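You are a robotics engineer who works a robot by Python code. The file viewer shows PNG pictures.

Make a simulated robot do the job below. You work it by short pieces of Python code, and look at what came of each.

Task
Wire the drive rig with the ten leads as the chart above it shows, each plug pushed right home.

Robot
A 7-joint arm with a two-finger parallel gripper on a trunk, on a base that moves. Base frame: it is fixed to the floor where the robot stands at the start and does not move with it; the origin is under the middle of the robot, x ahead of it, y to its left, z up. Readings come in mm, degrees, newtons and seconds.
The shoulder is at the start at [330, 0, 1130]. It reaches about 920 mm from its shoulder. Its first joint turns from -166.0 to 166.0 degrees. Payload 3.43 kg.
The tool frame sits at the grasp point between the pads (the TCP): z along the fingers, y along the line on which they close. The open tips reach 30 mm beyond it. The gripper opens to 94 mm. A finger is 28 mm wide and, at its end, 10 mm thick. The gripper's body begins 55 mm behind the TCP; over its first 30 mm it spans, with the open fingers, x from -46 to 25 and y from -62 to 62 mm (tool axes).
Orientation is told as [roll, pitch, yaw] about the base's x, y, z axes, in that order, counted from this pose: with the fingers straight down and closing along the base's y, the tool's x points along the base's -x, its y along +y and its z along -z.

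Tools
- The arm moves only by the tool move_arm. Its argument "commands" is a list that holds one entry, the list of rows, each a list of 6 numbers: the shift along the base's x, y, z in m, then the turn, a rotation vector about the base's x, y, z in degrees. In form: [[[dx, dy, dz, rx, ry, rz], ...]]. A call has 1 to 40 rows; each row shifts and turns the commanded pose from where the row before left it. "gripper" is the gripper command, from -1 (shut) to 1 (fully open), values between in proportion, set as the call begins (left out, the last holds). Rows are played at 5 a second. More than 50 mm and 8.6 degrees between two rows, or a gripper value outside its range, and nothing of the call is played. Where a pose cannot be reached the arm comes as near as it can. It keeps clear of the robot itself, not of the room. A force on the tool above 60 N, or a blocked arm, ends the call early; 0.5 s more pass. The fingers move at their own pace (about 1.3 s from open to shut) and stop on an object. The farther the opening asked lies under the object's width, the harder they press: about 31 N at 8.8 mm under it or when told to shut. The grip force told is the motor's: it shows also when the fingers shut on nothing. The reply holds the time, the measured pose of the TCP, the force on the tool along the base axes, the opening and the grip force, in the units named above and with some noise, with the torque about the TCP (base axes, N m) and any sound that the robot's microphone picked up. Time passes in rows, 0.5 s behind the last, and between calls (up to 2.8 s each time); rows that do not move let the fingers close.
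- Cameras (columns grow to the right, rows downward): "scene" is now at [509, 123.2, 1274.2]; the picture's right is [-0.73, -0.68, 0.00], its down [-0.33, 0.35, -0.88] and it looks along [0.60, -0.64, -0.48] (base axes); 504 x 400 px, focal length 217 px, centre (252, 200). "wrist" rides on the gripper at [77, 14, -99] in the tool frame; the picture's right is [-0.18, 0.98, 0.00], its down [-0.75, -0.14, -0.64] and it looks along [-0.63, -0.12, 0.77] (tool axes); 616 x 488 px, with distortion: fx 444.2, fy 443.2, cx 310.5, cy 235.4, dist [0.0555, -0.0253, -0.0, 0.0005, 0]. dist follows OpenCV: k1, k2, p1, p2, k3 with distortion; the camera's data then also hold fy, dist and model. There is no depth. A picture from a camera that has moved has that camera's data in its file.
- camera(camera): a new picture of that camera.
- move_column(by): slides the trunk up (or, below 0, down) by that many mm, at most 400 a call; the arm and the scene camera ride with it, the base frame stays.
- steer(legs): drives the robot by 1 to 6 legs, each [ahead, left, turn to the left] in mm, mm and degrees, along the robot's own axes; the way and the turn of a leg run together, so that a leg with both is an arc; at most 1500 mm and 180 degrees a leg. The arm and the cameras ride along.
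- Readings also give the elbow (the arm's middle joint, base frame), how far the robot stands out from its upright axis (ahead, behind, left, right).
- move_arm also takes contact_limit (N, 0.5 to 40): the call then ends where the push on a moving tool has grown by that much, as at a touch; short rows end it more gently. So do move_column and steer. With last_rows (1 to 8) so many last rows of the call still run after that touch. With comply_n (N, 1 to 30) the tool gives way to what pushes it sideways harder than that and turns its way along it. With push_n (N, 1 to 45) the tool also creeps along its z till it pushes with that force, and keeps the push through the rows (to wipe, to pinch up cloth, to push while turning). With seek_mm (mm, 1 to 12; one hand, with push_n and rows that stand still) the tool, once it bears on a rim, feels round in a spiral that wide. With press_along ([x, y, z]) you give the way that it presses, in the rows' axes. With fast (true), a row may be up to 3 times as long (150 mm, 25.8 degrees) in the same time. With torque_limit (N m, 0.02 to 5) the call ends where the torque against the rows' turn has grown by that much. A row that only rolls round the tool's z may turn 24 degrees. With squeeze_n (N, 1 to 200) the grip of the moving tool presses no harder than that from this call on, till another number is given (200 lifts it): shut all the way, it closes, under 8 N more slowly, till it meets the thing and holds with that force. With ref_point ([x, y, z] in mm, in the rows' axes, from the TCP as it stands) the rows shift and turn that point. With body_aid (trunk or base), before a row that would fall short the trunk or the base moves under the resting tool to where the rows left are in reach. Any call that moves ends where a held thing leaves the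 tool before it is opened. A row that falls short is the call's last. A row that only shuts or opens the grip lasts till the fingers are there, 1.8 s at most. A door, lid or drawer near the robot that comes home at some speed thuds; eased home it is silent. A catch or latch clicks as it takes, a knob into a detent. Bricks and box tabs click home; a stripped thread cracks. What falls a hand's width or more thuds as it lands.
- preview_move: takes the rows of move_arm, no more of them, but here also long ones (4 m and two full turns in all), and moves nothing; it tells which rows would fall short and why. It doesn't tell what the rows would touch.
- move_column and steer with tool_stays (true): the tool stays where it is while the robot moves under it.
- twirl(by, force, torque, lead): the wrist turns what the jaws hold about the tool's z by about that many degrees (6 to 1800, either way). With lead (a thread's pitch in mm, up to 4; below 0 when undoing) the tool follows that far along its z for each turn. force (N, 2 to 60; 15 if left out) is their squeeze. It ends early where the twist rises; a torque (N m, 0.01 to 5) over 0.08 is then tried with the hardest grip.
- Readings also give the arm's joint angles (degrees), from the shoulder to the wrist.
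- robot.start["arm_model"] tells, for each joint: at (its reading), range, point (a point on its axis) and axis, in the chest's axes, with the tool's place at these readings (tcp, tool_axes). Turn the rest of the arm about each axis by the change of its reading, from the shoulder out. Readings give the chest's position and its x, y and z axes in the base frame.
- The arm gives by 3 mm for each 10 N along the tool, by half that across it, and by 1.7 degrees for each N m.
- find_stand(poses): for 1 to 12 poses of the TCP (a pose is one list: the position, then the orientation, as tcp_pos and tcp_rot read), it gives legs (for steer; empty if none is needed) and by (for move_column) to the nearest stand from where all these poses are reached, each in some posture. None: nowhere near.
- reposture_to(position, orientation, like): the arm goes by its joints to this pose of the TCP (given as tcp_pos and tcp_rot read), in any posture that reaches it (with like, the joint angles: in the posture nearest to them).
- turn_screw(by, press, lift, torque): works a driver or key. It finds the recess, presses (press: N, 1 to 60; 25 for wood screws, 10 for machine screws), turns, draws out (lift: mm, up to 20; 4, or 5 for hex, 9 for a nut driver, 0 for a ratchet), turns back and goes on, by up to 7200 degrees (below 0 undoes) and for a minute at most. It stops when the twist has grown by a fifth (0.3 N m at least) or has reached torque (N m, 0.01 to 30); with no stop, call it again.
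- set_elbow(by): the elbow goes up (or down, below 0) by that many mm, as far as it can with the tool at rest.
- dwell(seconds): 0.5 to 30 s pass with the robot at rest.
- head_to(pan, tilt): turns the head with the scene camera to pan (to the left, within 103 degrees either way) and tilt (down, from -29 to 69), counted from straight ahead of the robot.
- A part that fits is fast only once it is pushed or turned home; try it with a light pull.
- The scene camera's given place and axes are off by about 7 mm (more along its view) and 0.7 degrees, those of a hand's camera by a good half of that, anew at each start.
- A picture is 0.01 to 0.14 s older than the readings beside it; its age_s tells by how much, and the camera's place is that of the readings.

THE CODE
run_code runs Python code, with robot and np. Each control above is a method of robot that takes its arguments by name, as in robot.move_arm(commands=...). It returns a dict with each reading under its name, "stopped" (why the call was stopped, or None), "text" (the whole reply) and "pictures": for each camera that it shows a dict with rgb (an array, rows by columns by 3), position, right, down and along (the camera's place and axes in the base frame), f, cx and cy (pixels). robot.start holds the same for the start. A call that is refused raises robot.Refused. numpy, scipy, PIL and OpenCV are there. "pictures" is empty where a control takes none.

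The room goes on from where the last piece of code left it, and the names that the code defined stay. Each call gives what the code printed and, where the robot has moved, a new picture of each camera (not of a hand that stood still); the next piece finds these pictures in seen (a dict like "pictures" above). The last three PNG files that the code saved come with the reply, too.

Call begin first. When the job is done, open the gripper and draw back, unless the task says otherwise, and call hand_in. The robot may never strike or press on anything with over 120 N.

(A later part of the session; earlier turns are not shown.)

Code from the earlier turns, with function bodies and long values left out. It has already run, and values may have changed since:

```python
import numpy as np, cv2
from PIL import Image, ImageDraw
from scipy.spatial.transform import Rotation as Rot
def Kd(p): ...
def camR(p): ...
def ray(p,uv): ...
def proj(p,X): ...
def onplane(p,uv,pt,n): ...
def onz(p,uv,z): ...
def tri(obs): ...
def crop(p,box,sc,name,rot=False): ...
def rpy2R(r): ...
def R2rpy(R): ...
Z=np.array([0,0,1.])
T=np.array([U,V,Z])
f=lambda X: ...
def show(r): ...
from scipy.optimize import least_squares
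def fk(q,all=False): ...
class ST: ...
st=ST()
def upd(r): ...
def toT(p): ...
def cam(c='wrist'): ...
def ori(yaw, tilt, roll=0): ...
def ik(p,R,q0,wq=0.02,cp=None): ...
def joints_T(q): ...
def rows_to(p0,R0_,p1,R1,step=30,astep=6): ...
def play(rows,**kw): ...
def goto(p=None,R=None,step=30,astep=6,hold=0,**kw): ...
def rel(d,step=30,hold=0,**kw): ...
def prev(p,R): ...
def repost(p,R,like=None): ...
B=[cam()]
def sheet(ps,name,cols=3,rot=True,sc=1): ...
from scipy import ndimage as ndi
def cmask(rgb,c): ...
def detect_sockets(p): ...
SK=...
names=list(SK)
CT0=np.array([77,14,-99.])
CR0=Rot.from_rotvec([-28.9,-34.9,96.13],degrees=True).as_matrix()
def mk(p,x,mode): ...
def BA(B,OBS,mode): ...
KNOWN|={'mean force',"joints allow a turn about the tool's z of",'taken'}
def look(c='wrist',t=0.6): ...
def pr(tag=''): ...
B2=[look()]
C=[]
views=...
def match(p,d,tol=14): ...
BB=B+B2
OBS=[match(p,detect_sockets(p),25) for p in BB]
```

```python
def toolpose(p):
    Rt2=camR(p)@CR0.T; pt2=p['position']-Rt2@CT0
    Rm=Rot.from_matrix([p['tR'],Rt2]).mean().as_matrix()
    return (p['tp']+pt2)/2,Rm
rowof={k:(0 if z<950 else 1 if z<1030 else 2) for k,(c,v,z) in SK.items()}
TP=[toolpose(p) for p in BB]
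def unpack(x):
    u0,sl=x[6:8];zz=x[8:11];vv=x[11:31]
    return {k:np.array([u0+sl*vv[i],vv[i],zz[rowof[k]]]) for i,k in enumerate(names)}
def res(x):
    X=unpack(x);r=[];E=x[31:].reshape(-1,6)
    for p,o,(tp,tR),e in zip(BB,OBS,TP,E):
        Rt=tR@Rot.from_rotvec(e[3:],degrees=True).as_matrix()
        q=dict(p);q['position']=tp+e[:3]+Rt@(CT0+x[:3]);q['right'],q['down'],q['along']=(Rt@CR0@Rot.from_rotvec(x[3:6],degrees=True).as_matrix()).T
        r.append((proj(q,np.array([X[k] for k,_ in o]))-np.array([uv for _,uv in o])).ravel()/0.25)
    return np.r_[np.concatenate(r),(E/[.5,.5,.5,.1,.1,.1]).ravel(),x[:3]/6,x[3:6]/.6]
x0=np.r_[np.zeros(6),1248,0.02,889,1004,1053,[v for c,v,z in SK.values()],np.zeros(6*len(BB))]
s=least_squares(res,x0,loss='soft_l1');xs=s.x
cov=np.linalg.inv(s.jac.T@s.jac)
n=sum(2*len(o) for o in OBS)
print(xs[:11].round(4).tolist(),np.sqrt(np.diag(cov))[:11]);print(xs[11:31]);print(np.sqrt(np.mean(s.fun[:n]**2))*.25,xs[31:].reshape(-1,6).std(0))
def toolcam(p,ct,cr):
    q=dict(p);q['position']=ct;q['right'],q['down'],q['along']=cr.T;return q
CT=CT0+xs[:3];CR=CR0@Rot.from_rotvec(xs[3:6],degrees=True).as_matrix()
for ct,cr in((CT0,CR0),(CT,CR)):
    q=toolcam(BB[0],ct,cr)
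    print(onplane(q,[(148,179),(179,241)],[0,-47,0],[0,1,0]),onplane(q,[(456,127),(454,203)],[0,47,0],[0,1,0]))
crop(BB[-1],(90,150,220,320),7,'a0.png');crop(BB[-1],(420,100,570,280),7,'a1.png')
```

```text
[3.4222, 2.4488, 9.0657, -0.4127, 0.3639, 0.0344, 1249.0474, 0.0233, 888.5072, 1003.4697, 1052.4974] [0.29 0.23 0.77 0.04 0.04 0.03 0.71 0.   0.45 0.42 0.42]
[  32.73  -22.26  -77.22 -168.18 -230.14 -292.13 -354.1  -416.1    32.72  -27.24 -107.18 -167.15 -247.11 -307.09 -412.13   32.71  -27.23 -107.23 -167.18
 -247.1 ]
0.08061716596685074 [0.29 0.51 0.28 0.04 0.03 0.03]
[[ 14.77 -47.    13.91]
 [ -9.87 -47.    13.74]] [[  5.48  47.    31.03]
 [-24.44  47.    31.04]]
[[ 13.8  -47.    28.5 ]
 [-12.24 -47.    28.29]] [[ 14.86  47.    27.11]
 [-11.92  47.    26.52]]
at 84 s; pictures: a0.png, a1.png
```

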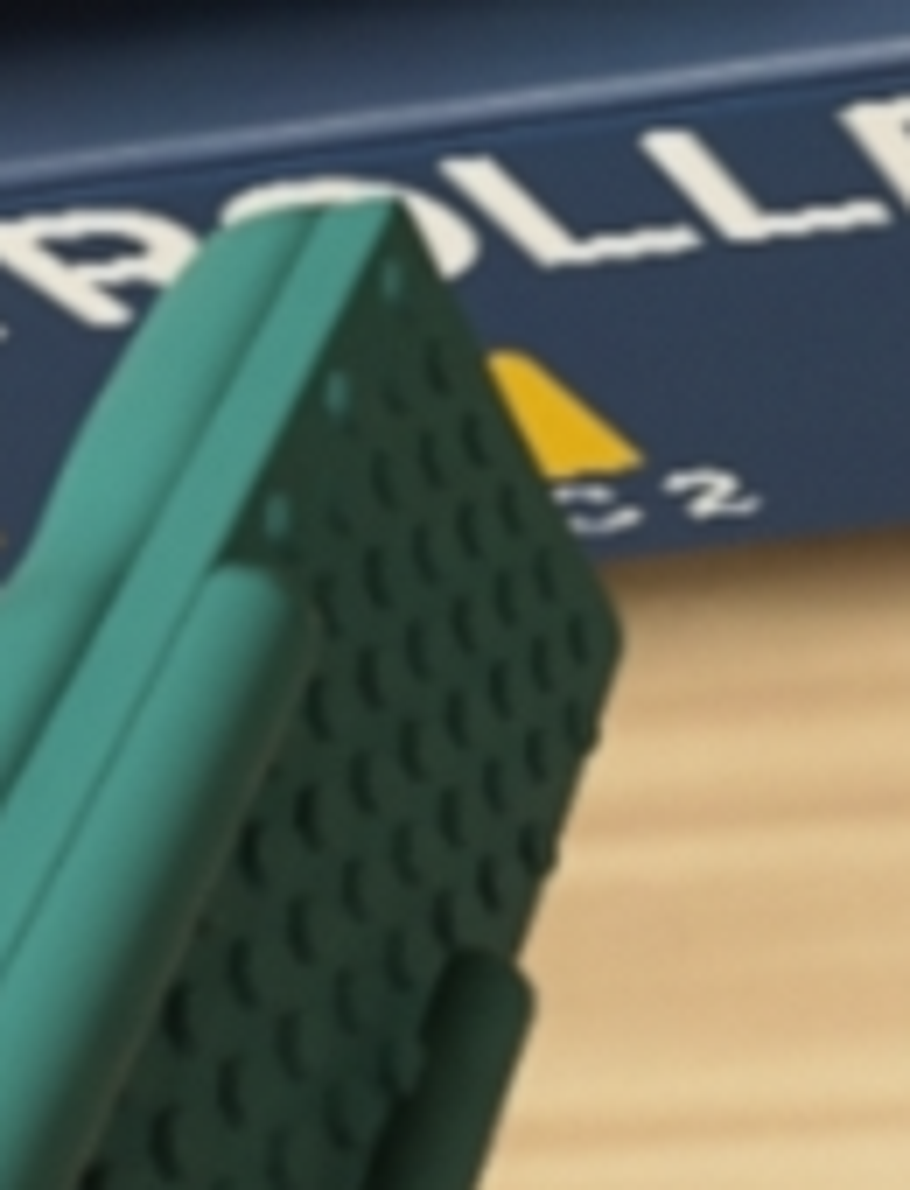

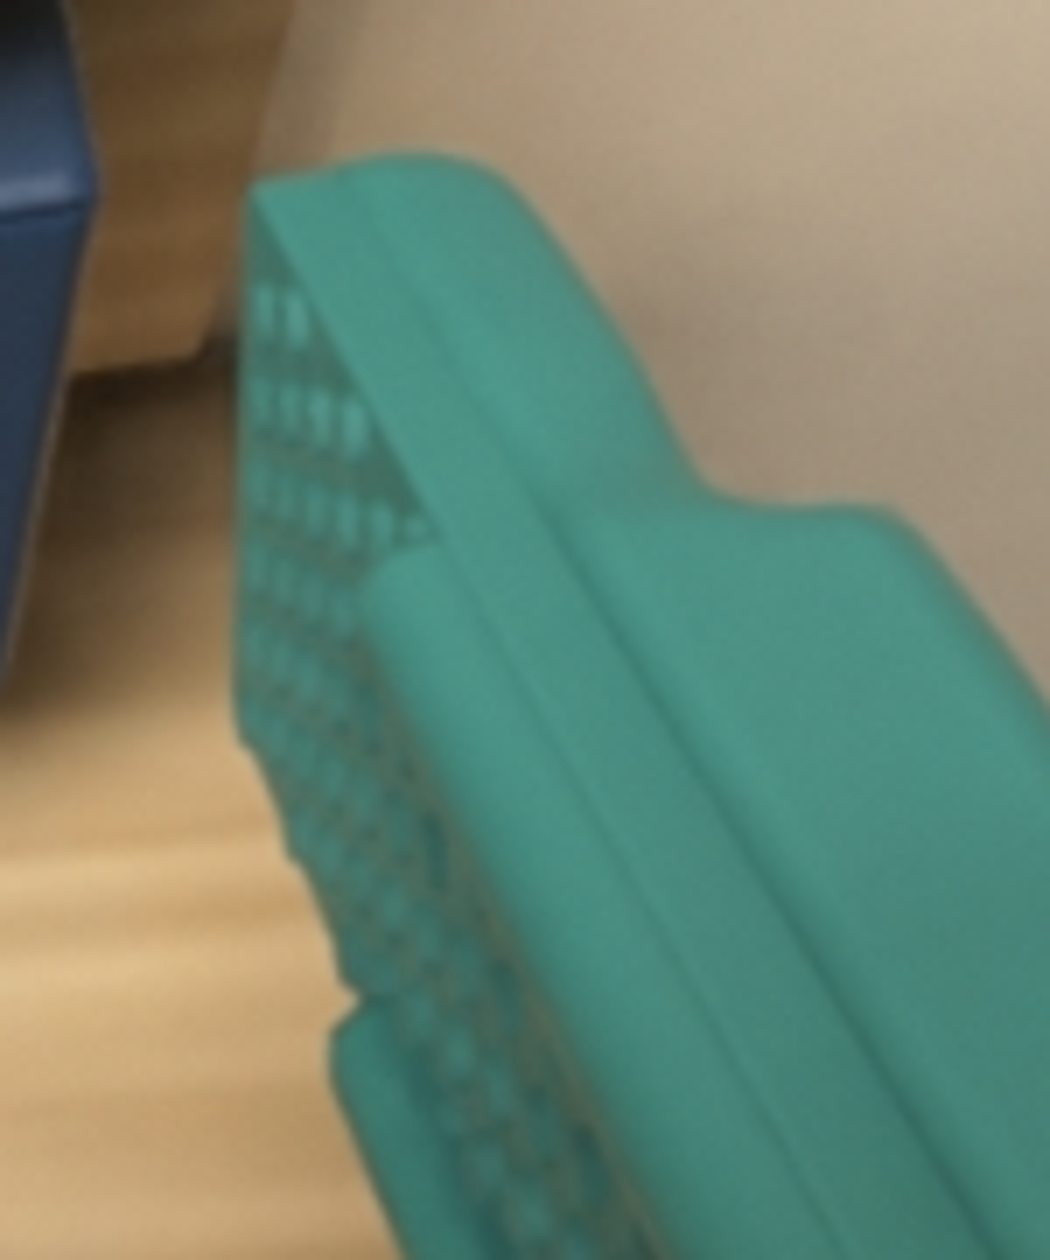

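```python
Told=T.copy()
th=np.radians(-18.9)-np.arctan(xs[7])
U=np.array([np.cos(th),np.sin(th),0]);V=np.array([-np.sin(th),np.cos(th),0]);T=np.array([U,V,Z])
SOCK={k:T@Told.T@X for k,X in unpack(xs).items()}
print({k:v.round(1).tolist() for k,v in SOCK.items()})
SCOL={k:v[0] for k,v in SK.items()}
upd(st.r)
def setpose(p,tp,tR):
    p['tp'],p['tR']=tp,tR;p['position']=tp+tR@CT;p['right'],p['down'],p['along']=(tR@CR).T;return p
def cam(c='wrist'):
    r=robot.camera(camera=c); p=toT(r['pictures'][c]); p['tp']=st.p.copy(); p['tR']=st.R.copy(); p['w']=st.w
    if c=='wrist':
        p['rp'],p['rR']=st.p.copy(),st.R.copy()
        setpose(p,*toolpose(p))
    return p
goto([1080,-330,1000],ori(0,45));pr()
C=[]
for p in [[1130,-240,900],[1040,-220,900],[1030,-120,900],[980,-220,900]]:
    t=prev(p,ori(0,50))
    if 'every row' not in t: print(p,t); continue
    goto(p,ori(0,50));C.append(look());pr()
for i,p in enumerate(C[:3]): crop(p,(100,0,520,400),3,f'a{i}.png')
```

```text
{'SA': [1248.7, 61.8, 888.5], 'SB': [1248.7, 6.8, 888.5], 'SC': [1248.7, -48.2, 888.5], 'CB': [1248.7, -139.2, 888.5], 'E1': [1248.7, -201.2, 888.5], 'E2': [1248.7, -263.2, 888.5], 'E3': [1248.7, -325.1, 888.5], 'CS': [1248.7, -387.2, 888.5], 'SP': [1248.7, 61.8, 1003.5], 'SE': [1248.7, 1.8, 1003.5], 'EP': [1248.7, -78.2, 1003.5], 'EE': [1248.7, -138.1, 1003.5], 'WP': [1248.7, -218.1, 1003.5], 'WE': [1248.7, -278.1, 1003.5], 'LK': [1248.7, -383.2, 1003.5], 'SI': [1248.7, 61.8, 1052.5], 'SO': [1248.7, 1.8, 1052.5], 'EI': [1248.7, -78.2, 1052.5], 'EO': [1248.7, -138.2, 1052.5], 'WI': [1248.7, -218.1, 1052.5]}
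 p [1078.2 -329.3  997.6] F [ 0.4 -0.4 -0.4] M [0.02 0.01 0.  ] w 94.1 gf 0.0 q [  73.  119. -118.  124.   39.  -31.  -89.] el [ 662. -476. 1294.] t 85.3 
 p [1133.6 -241.8  901.8] F [-0.5 -0.3  0.4] M [-0.02 -0.04 -0.02] w 94.1 gf 0.1 q [  56.  102. -120.  115.   40.  -45.  -92.] el [ 764. -447. 1192.] t 87.4 
 p [1038.5 -218.2  901.1] F [-0.5  0.   0.2] M [-0.01  0.03 -0.03] w 94.1 gf 0.1 q [  64.  102. -120.  133.   30.  -55.  -84.] el [ 730. -475. 1187.] t 89.2 
 p [1028.8 -121.4  899.2] F [-0.8 -0.2 -0.2] M [-0.01  0.03 -0.02] w 94.1 gf 0.0 q [  50.   99. -118.  135.   32.  -68.  -75.] el [ 793. -427. 1173.] t 91.0 
 p [ 981.7 -220.1  899.4] F [ 0.5  0.5 -0.3] M [-0.03 -0.   -0.01] w 94.1 gf 0.0 q [  69.  101. -122.  142.   24.  -60.  -81.] el [ 695. -495. 1183.] t 92.8
at 93 s; pictures: scene, wrist, a0.png, a1.png, a2.png
```

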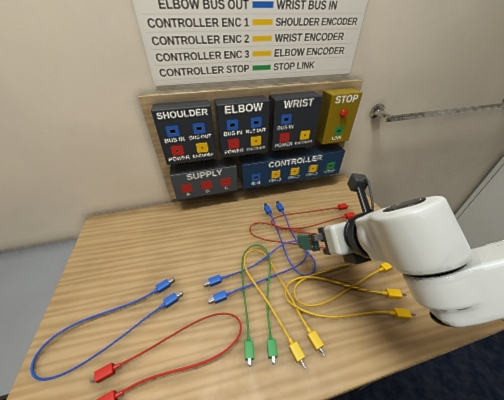

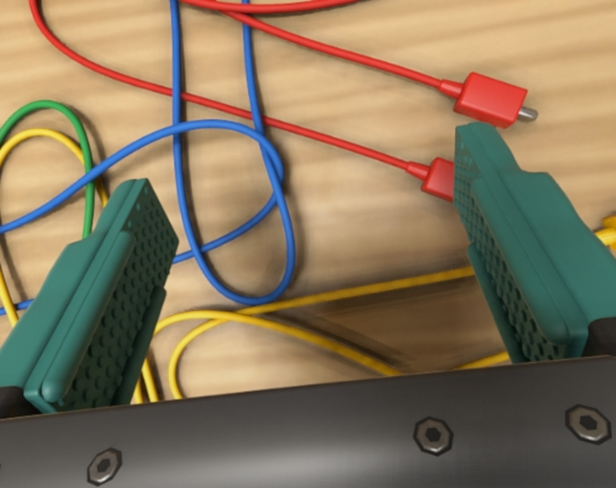

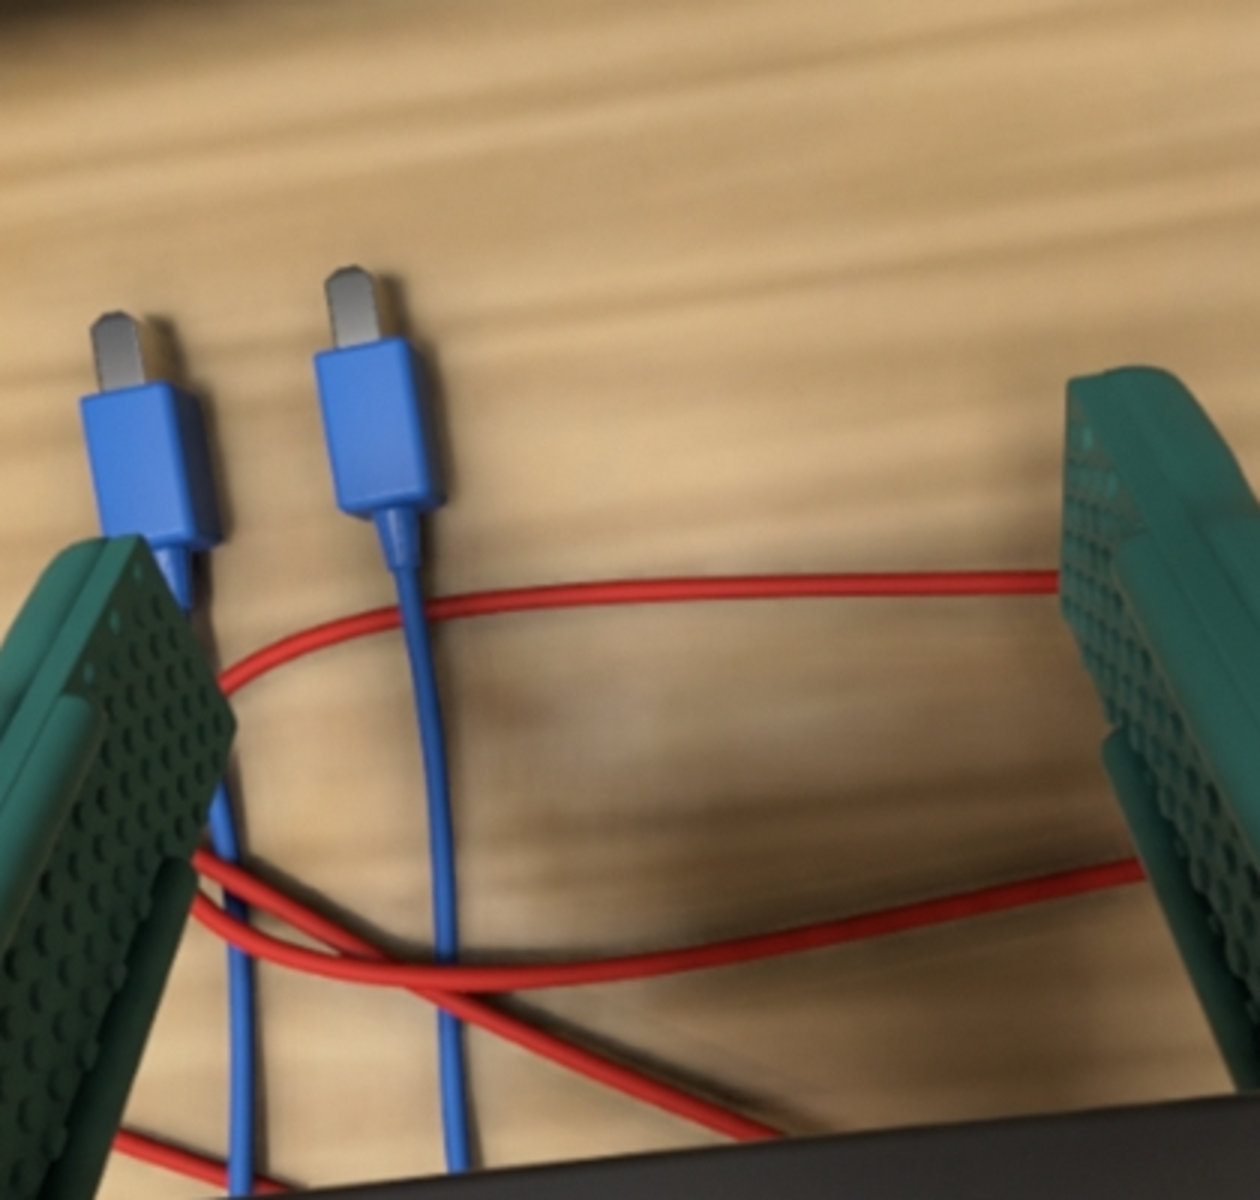

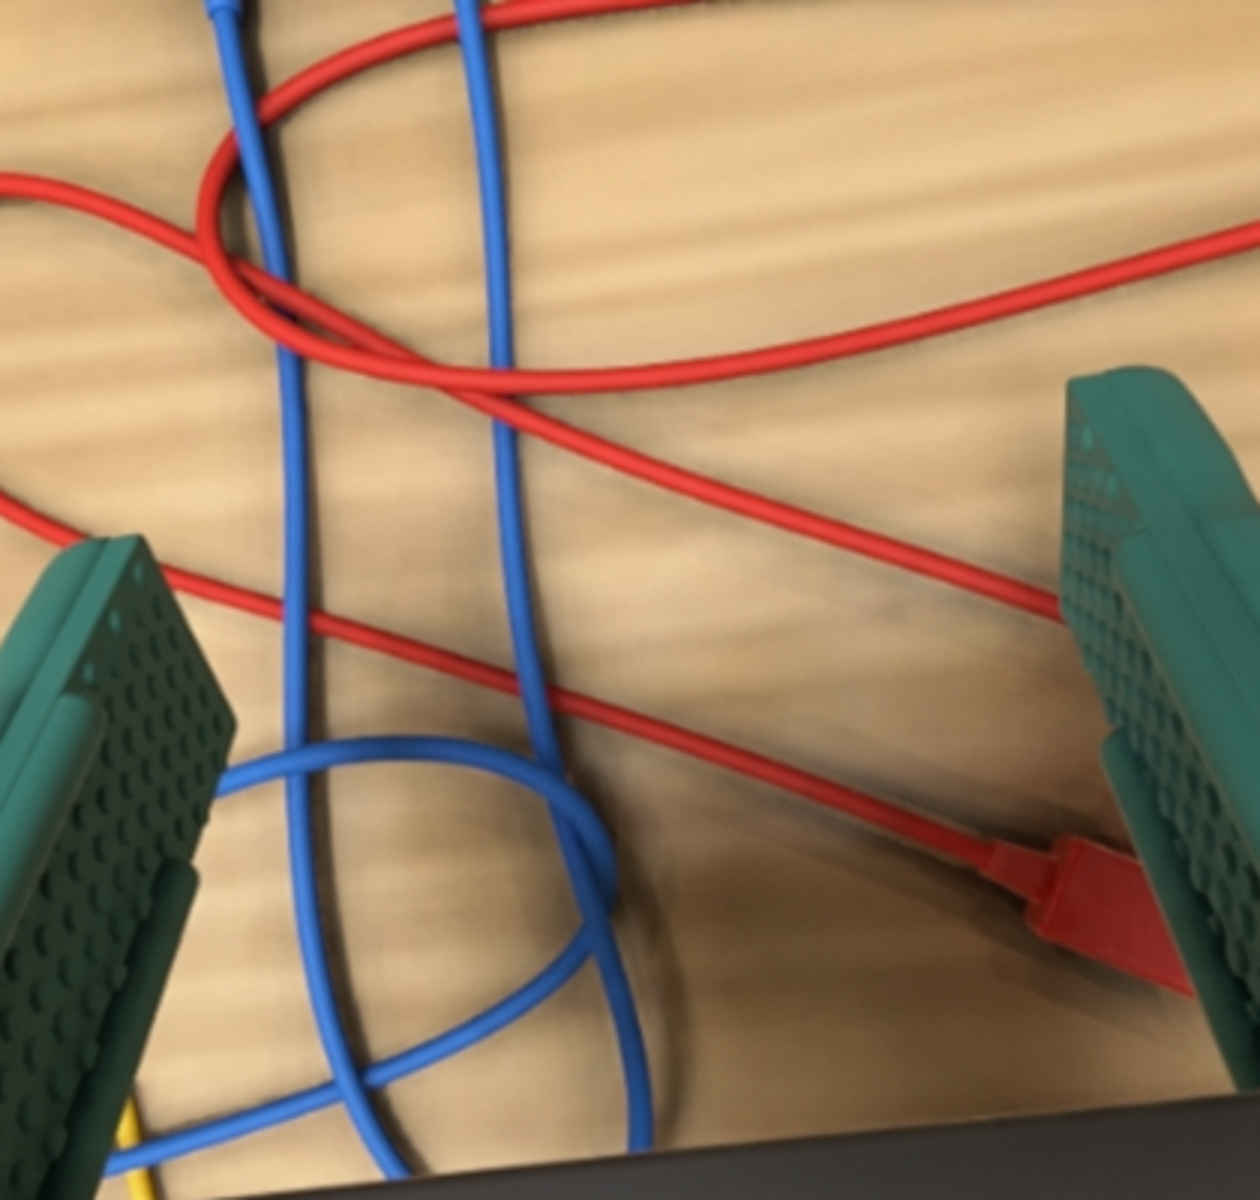

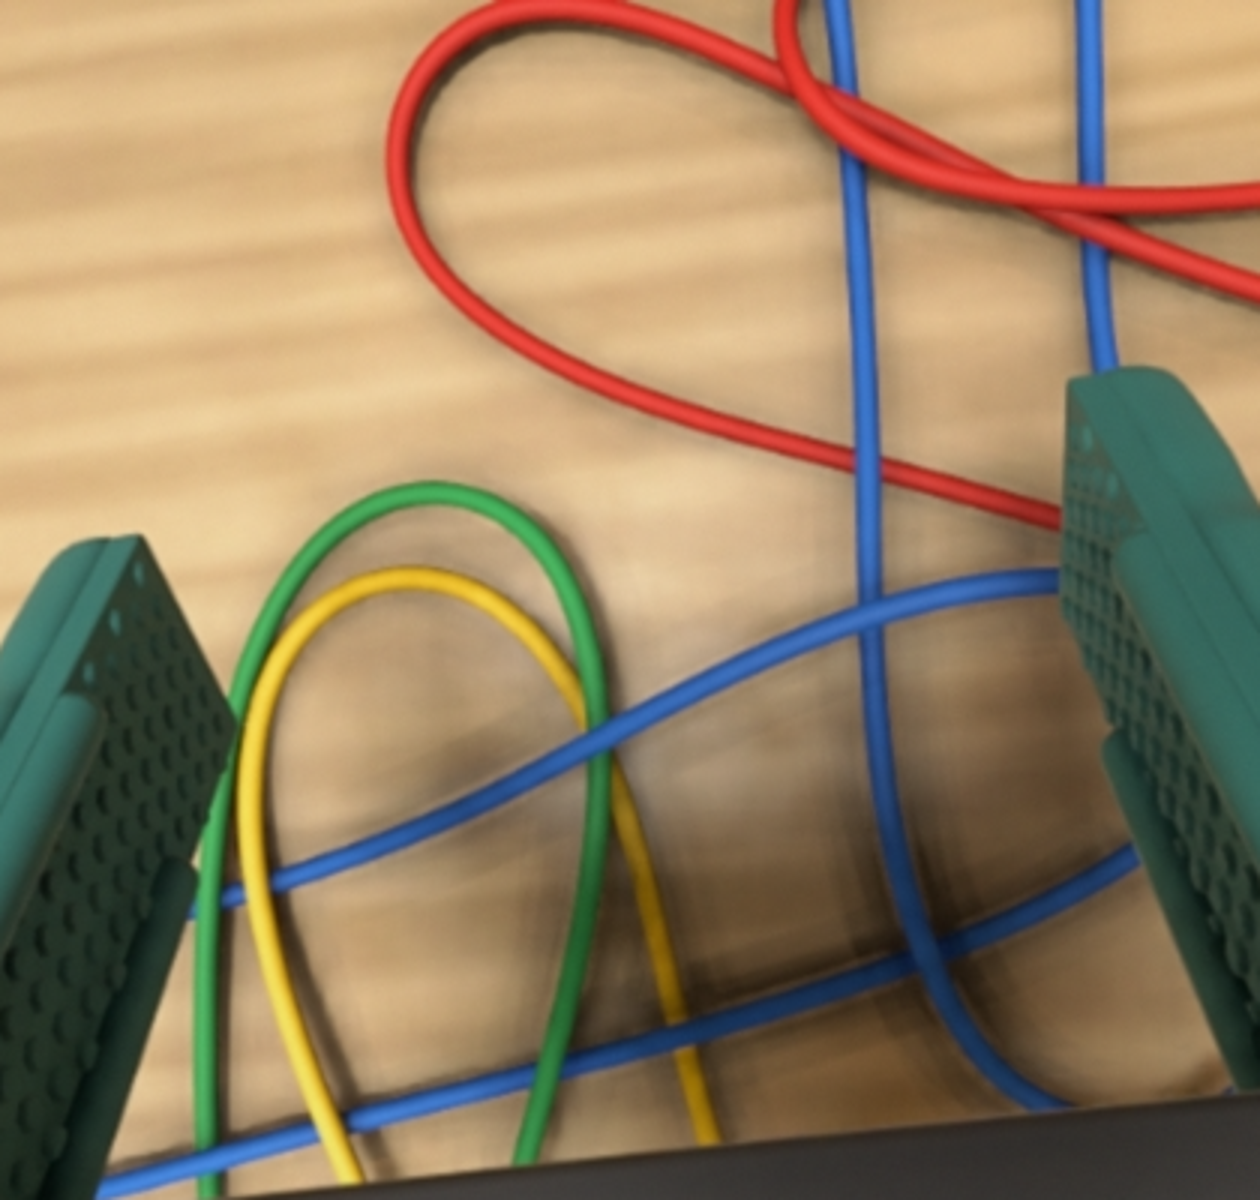

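```python
E=[]
for p,R in [([1165,-205,865],ori(0,45)),([1150,-205,860],ori(0,30)),([1170,-170,870],ori(-40,35)),([1150,-380,870],ori(-40,45)),([1150,-360,860],ori(-80,40))]:
    t=prev(p,R)
    if 'every row' not in t: print(p,t); continue
    goto(p,R);E.append(look());pr()
sheet(E,'a0.png',rot=False)
```

```text
p [1163.3 -202.7  865.4] F [-0.3 -0.3  0.7] M [0.01 0.   0.03] w 94.1 gf 0.1 q [  51.   93. -120.  108.   28.  -48.  -88.] el [ 791. -432. 1133.] t 95.2 
 p [1151.5 -205.4  860.2] F [0.1 0.8 0.3] M [0.01 0.01 0.01] w 94.1 gf 0.0 q [  57.   82. -120.  109.    0.  -52.  -80.] el [ 764. -448. 1059.] t 96.8 
 p [1168.3 -170.7  869.7] F [-0.4 -0.3  0.2] M [ 0.02 -0.02 -0.02] w 94.1 gf 0.2 q [  35.   78. -108.   98.   23.  -95.  -67.] el [ 848. -339. 1039.] t 99.2 
 p [1150.6 -380.6  871. ] F [ 0.3  0.5 -0.1] M [-0.01 -0.   -0.02] w 94.1 gf 0.0 q [  60.   81. -107.  101.   31.  -76.  -83.] el [ 749. -459. 1062.] t 101.7 
 p [1150.8 -360.2  858.4] F [ 1.1  0.3 -0.4] M [0.02 0.01 0.01] w 94.1 gf 0.1 q [  41.   76. -102.   82.   36. -106.  -57.] el [ 828. -371. 1032.] t 104.2
at 104 s; pictures: scene, wrist, a0.png
```

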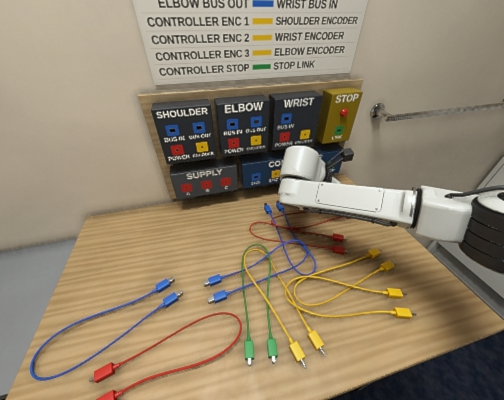

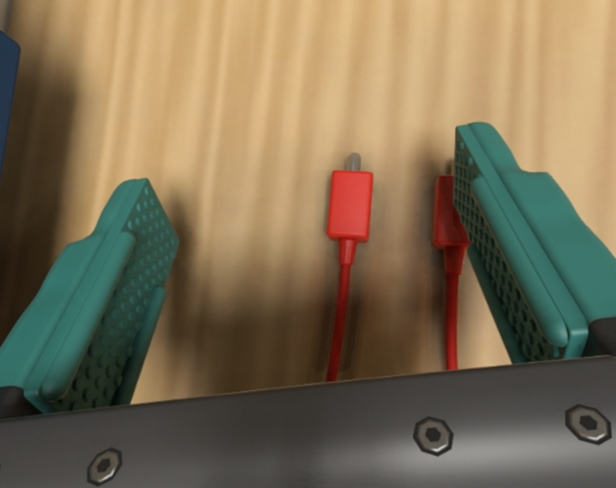

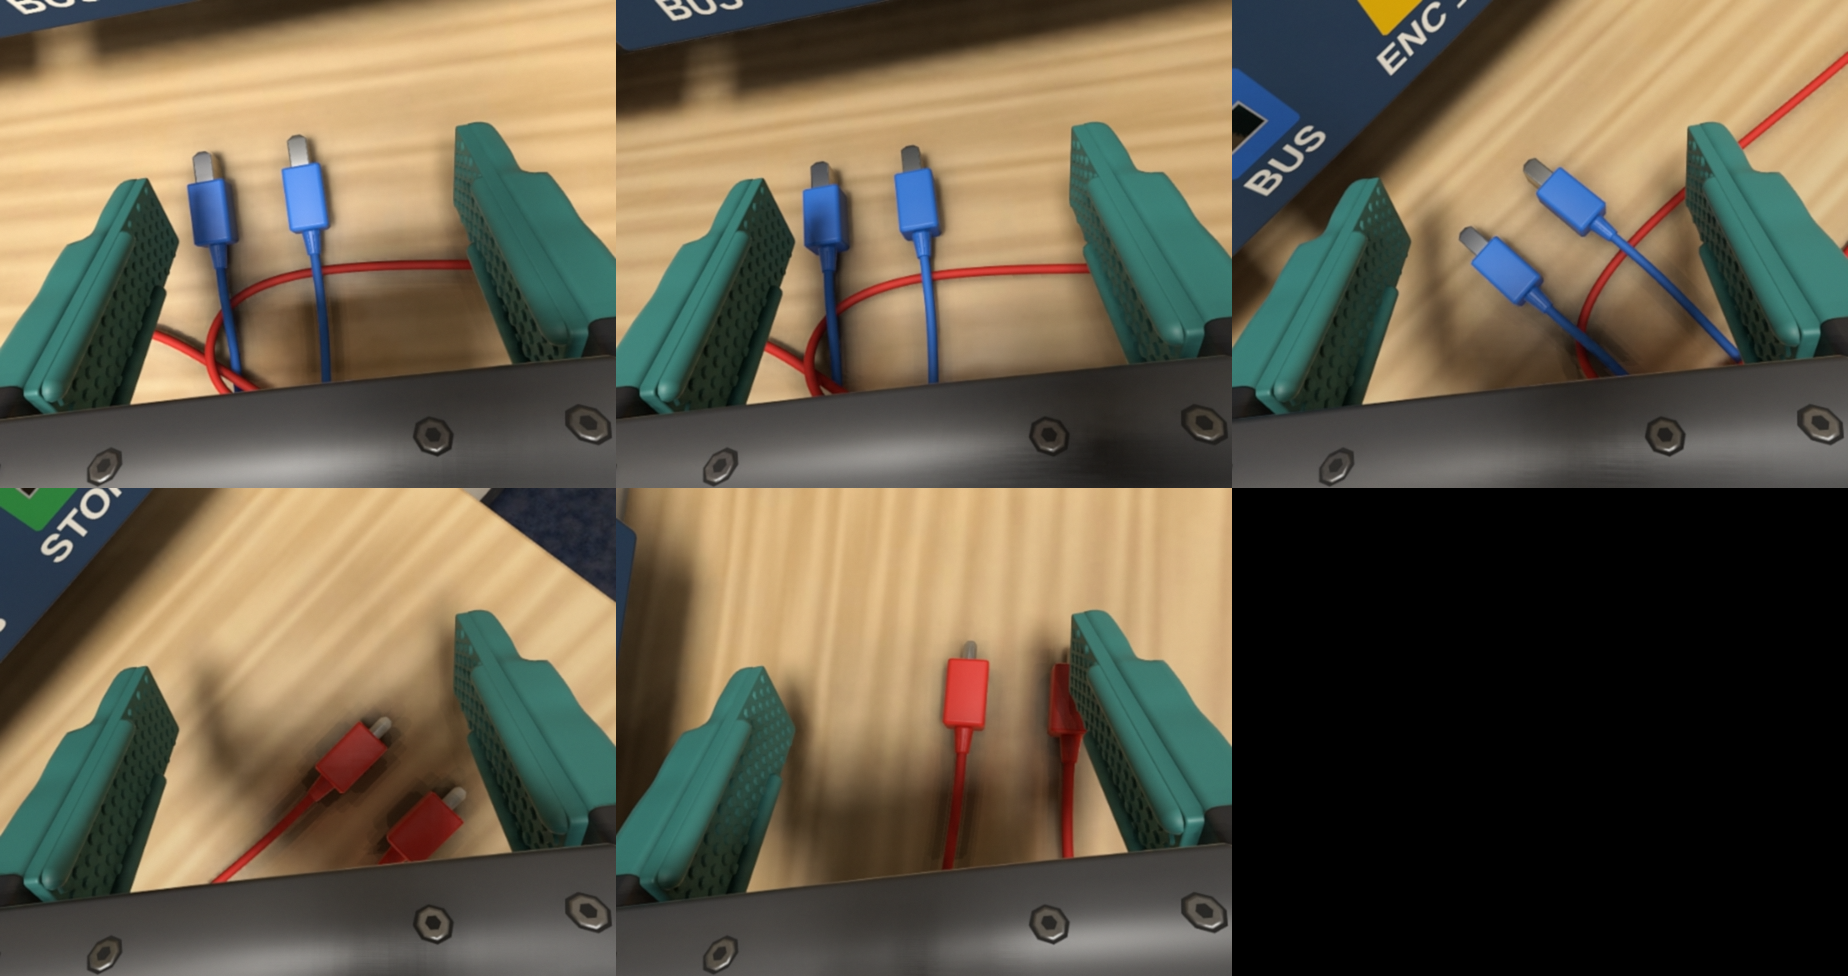

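```python
def grid(p,c,hw=50,sc=7,step=10,draw=None):
    x0,y0=int(c[0]-hw),int(c[1]-hw)
    im=np.zeros((2*hw,2*hw,3),np.uint8);src=p['rgb']
    xa,ya=max(x0,0),max(y0,0);xb,yb=min(x0+2*hw,src.shape[1]),min(y0+2*hw,src.shape[0])
    im[ya-y0:yb-y0,xa-x0:xb-x0]=src[ya:yb,xa:xb]
    I=Image.fromarray(im).resize((2*hw*sc,2*hw*sc),Image.BICUBIC);d=ImageDraw.Draw(I)
    g=lambda q:((q[0]-x0+.5)*sc,(q[1]-y0+.5)*sc)
    if step:
        for x in range((x0//step+1)*step,x0+2*hw,step):
            X=g((x,0))[0];d.line([(X,0),(X,8)],fill='white');d.text((X+2,8),str(x),fill='white')
        for y in range((y0//step+1)*step,y0+2*hw,step):
            Y=g((0,y))[1];d.line([(0,Y),(8,Y)],fill='white');d.text((10,Y-5),str(y),fill='white')
    for pts,col in draw or []:
        pts=[g(q) for q in pts]
        if len(pts)==1: d.ellipse([pts[0][0]-2,pts[0][1]-2,pts[0][0]+2,pts[0][1]+2],fill=col)
        else: d.line(pts,fill=col,width=1)
    return np.array(I)
sheet([grid(E[0],(305,195),65,5),grid(E[1],(302,195),65,5),grid(E[2],(335,195),65,5),grid(E[0],(213,205),65,5),grid(E[3],(352,265),65,5),grid(E[4],(350,205),65,5)],'a0.png',rot=False)
sheet([grid(B[4],(125,65),70,6)],'a1.png',cols=1,rot=True)
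```

```text
at 104 s; pictures: a0.png, a1.png
```

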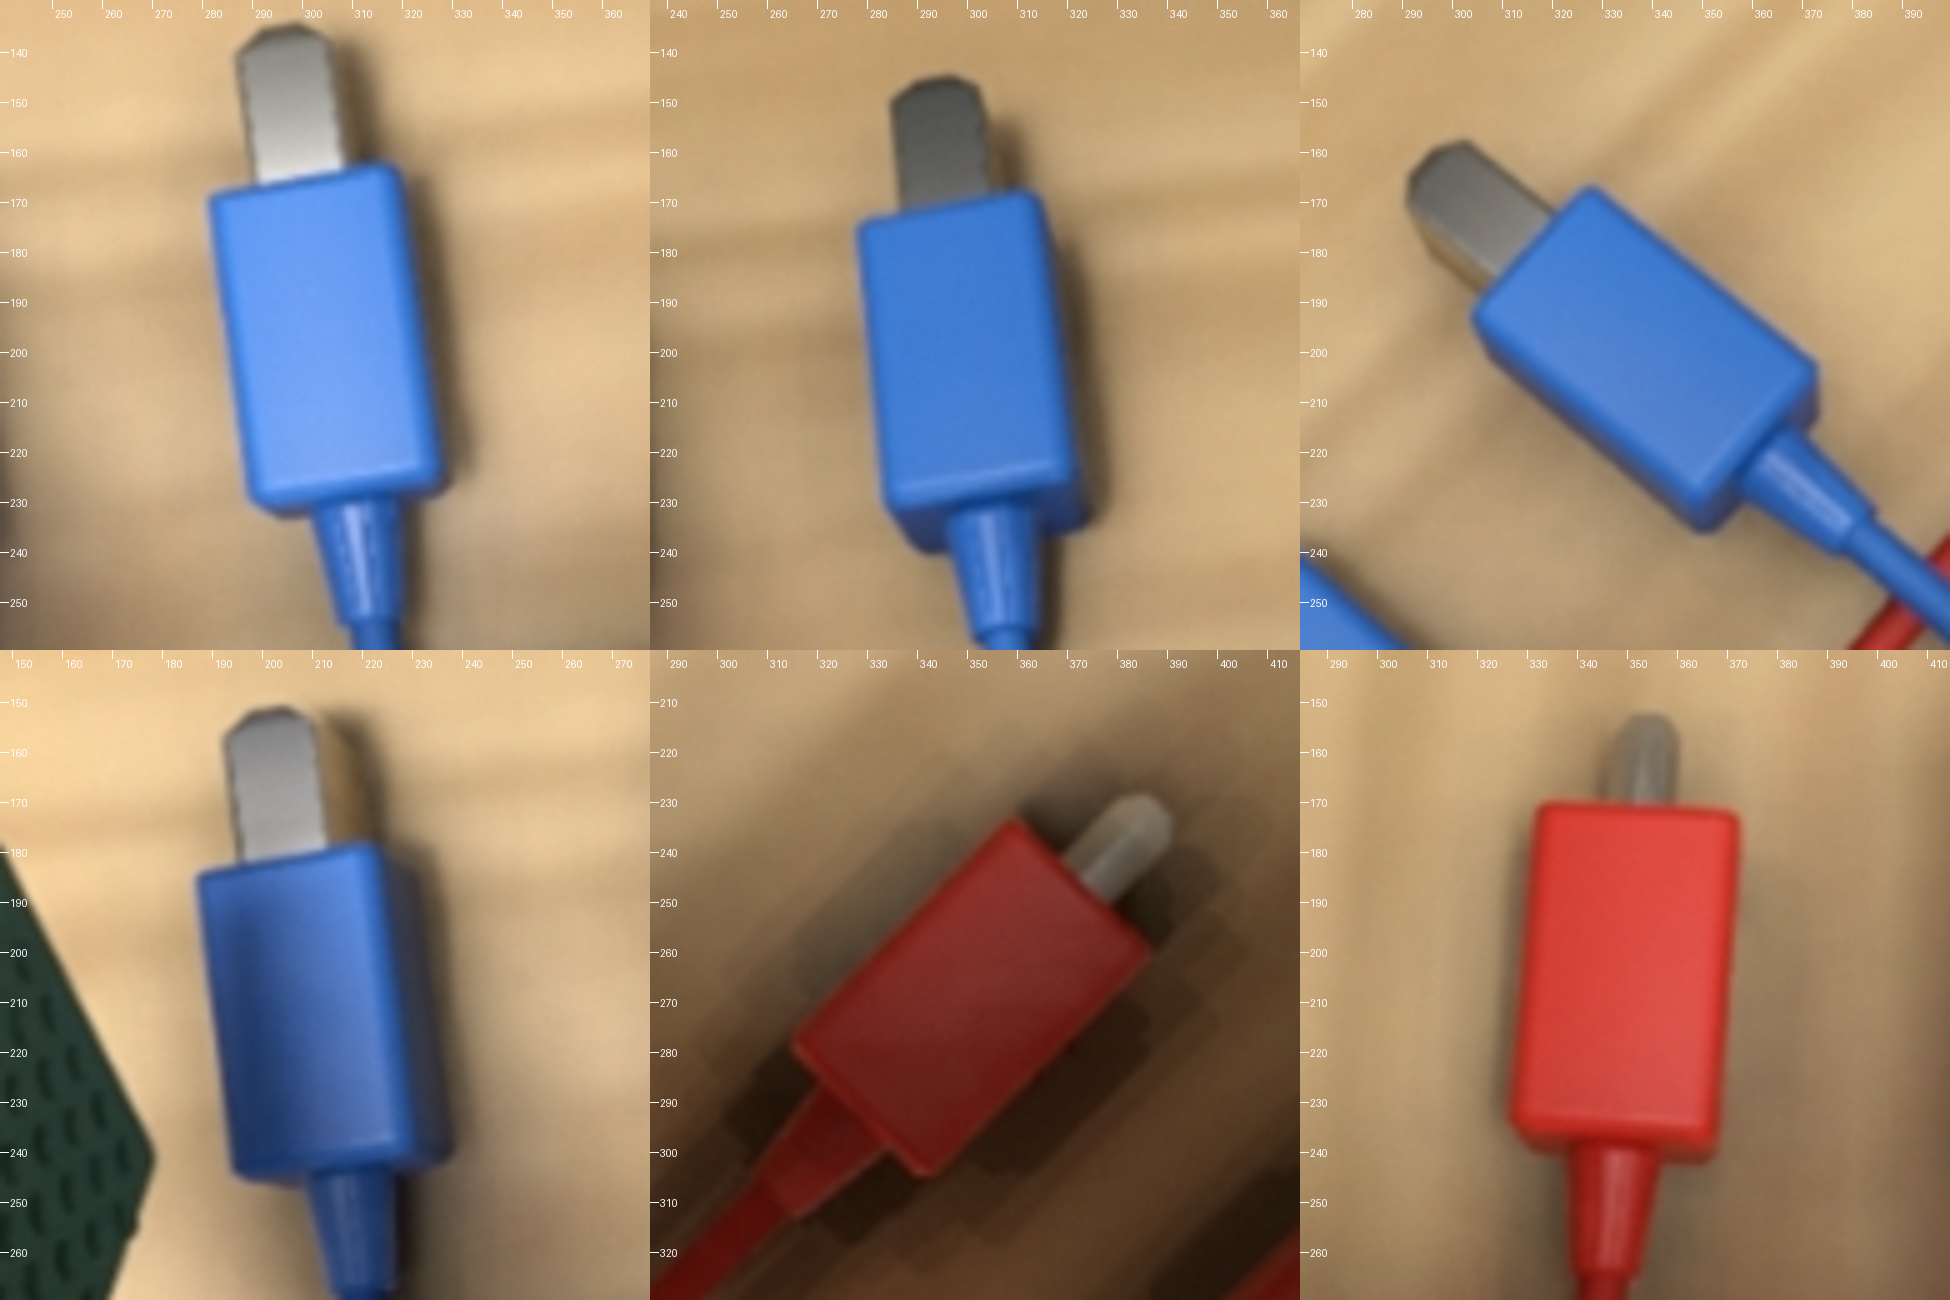

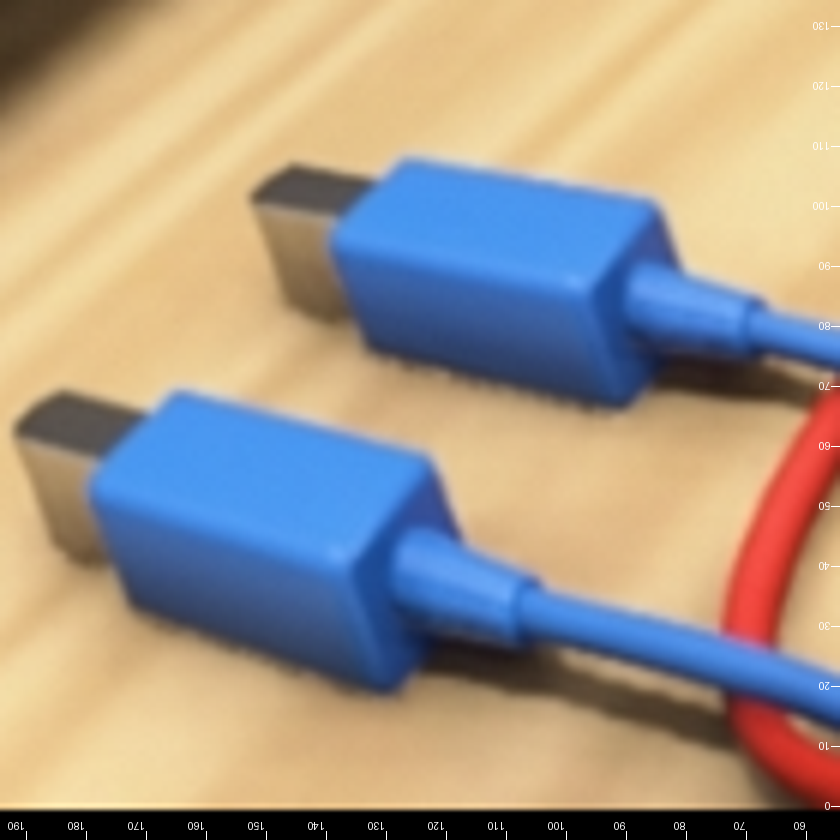

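```python
h4=r'''
from scipy.spatial import ConvexHull
def chroma(rgb,c):
    a=cv2.GaussianBlur(rgb.astype(np.float32),(0,0),0.6)+4;R,G,Bl=a[...,0],a[...,1],a[...,2]
    if c=='b': return np.minimum((Bl-R)/(Bl+R)/0.12,(Bl-G)/(Bl+G)/0.05)
    if c=='r': return (R-G)/(R+G)/0.38
    if c=='y': return np.minimum((G-Bl)/(G+Bl)/0.43,(R-Bl)/(R+Bl)/0.45)
    if c=='g': return np.minimum((G-R)/(G+R)/0.15,(G-Bl)/(G+Bl)/0.17)
def fingermask(rgb):
    a=cv2.GaussianBlur(rgb.astype(np.float32),(0,0),1)+4;R,G,Bl=a[...,0],a[...,1],a[...,2]
    m=((G-R)/(G+R)>0.06)&((G-Bl)/(G+Bl)<0.16)&((G-Bl)/(G+Bl)>-0.02)
    m=ndi.binary_opening(m,iterations=2)
    yy,xx=np.mgrid[:488,:616]
    return m|(yy>417-xx*0.098-3)
def edgepts(p,c,box=None,excl=True):
    f_=chroma(p['rgb'],c)-1;f_=np.clip(f_,-1.5,1.5)
    P=[]
    a,b=f_[:,:-1],f_[:,1:];y,x=np.nonzero(a*b<0);P.append(np.c_[x+a[y,x]/(a[y,x]-b[y,x]),y])
    a,b=f_[:-1],f_[1:];y,x=np.nonzero(a*b<0);P.append(np.c_[x,y+a[y,x]/(a[y,x]-b[y,x])])
    P=np.vstack(P)
    if excl and 'dist' in p:
        fm=ndi.binary_dilation(fingermask(p['rgb']),iterations=3)
        P=P[~fm[P[:,1].round().astype(int),P[:,0].round().astype(int)]]
    return P
_s=np.array([[np.cos(a)*np.cos(b),np.sin(a)*np.cos(b),np.sin(b)] for a in np.radians([0,45,90]) for b in np.radians([0,45])]+[[0,0,1]])
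_sg=np.array([[i,j,k] for i in(1,-1) for j in(1,-1) for k in(1,-1)])
def bodypts(L,W,H,r=1.0):
    # plug frame: origin at the middle of the body's front face, x toward the tip
    return np.vstack([s*(np.array([L/2-r,W/2-r,H/2-r])+_s*r) for s in _sg])-[L/2,0,0]
_a=np.linspace(0,2*np.pi,16,endpoint=False)
def ring(x,r): return np.c_[np.full(16,x),r*np.cos(_a),r*np.sin(_a)]
def reliefpts(L,l=11.,r0=4.,r1=2.7): return np.vstack([ring(-L+1,r0),ring(-L-l,r1)])
def hull(uv): return uv[ConvexHull(uv).vertices]
def sdist(P,Hh):
    a=Hh;b=np.roll(Hh,-1,0);e=b-a;n=np.c_[e[:,1],-e[:,0]];n/=np.linalg.norm(n,axis=1)[:,None]+1e-12
    return ((P[:,None,:]-a[None])*n[None]).sum(2).max(1)
def outline(p,X,R,dims):
    L,W,H=dims[:3]
    return hull(proj(p,X+bodypts(L,W,H)@R.T)),hull(proj(p,X+reliefpts(L,*dims[3:])@R.T))
def plugres(p,P,X,R,dims):
    h1,h2=outline(p,X,R,dims);return np.minimum(sdist(P,h1),sdist(P,h2))
def Rz(a): return Rot.from_euler('z',a,degrees=True).as_matrix()
def Rx(a): return Rot.from_euler('x',a,degrees=True).as_matrix()
def Ry(a): return Rot.from_euler('y',a,degrees=True).as_matrix()
def closed(h): return np.vstack([h,h[:1]])
'''
open('h4.py','w').write(h4);exec(h4)
def conv_old(p,i):
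    q=dict(p);tp,tR=TP[i];e=xs[31:].reshape(-1,6)[i];M=T@Told.T
    return setpose(q,M@(tp+e[:3]),M@tR@Rot.from_rotvec(e[3:],degrees=True).as_matrix())
B4=conv_old(BB[4],4)
X,e=tri([(E[0],(299,165)),(E[1],(296,170)),(E[2],(316,179))]);print(X,e)
X2,e=tri([(E[3],(373,246)),(E[4],(353,171))]);print(X2,e)
def fitmulti(ps,c,X0,yaw0,dims0):
    x=np.r_[X0,yaw0,dims0];EP=[edgepts(p,c) for p in ps]
    for tol in(8,4,2.5):
        Ps=[P[abs(plugres(p,P,x[:3],Rz(x[3]),x[4:]))<tol] for p,P in zip(ps,EP)]
        def res(x): return np.concatenate([plugres(p,P+x[len(x)-0:].sum(),x[:3],Rz(x[3]),x[4:]) for p,P in zip(ps,Ps)])
        s=least_squares(res,x,loss='soft_l1',f_scale=0.5);x=s.x
    print(x,np.sqrt(np.mean(s.fun**2)))
    return x,[grid(p,proj(p,x[:3]+Rz(x[3])@[-13,0,0]),65,4,draw=[(closed(h),'white') for h in outline(p,x[:3],Rz(x[3]),x[4:])]) for p in ps]
xb,g1=fitmulti([E[0],E[1],E[2],B4],'b',X-[0,0,8],0,[26,16,16,11,4,2.7])
xr,g2=fitmulti([E[3],E[4]],'r',X2-[0,0,8],-90,[26,16,16,11,4,2.7])
sheet(g1+g2,'a0.png',rot=False)
```

```text
[1200.03 -199.31  815.88] [0.37558001569012994, 0.6025086464263283, 0.3914444071601506]
[1138.95 -397.9   811.4 ] [0.14243472153536843, 0.14783634624503417]
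[1201.39 -198.98  807.44    1.15   25.91   15.16   13.58   30.16    4.17   -0.01] 1.014856910511936
[1138.86 -397.81  812.17  -92.58   26.63   15.81    2.     16.13    3.86    1.6 ] 0.8709880069052497
at 104 s; pictures: a0.png
```

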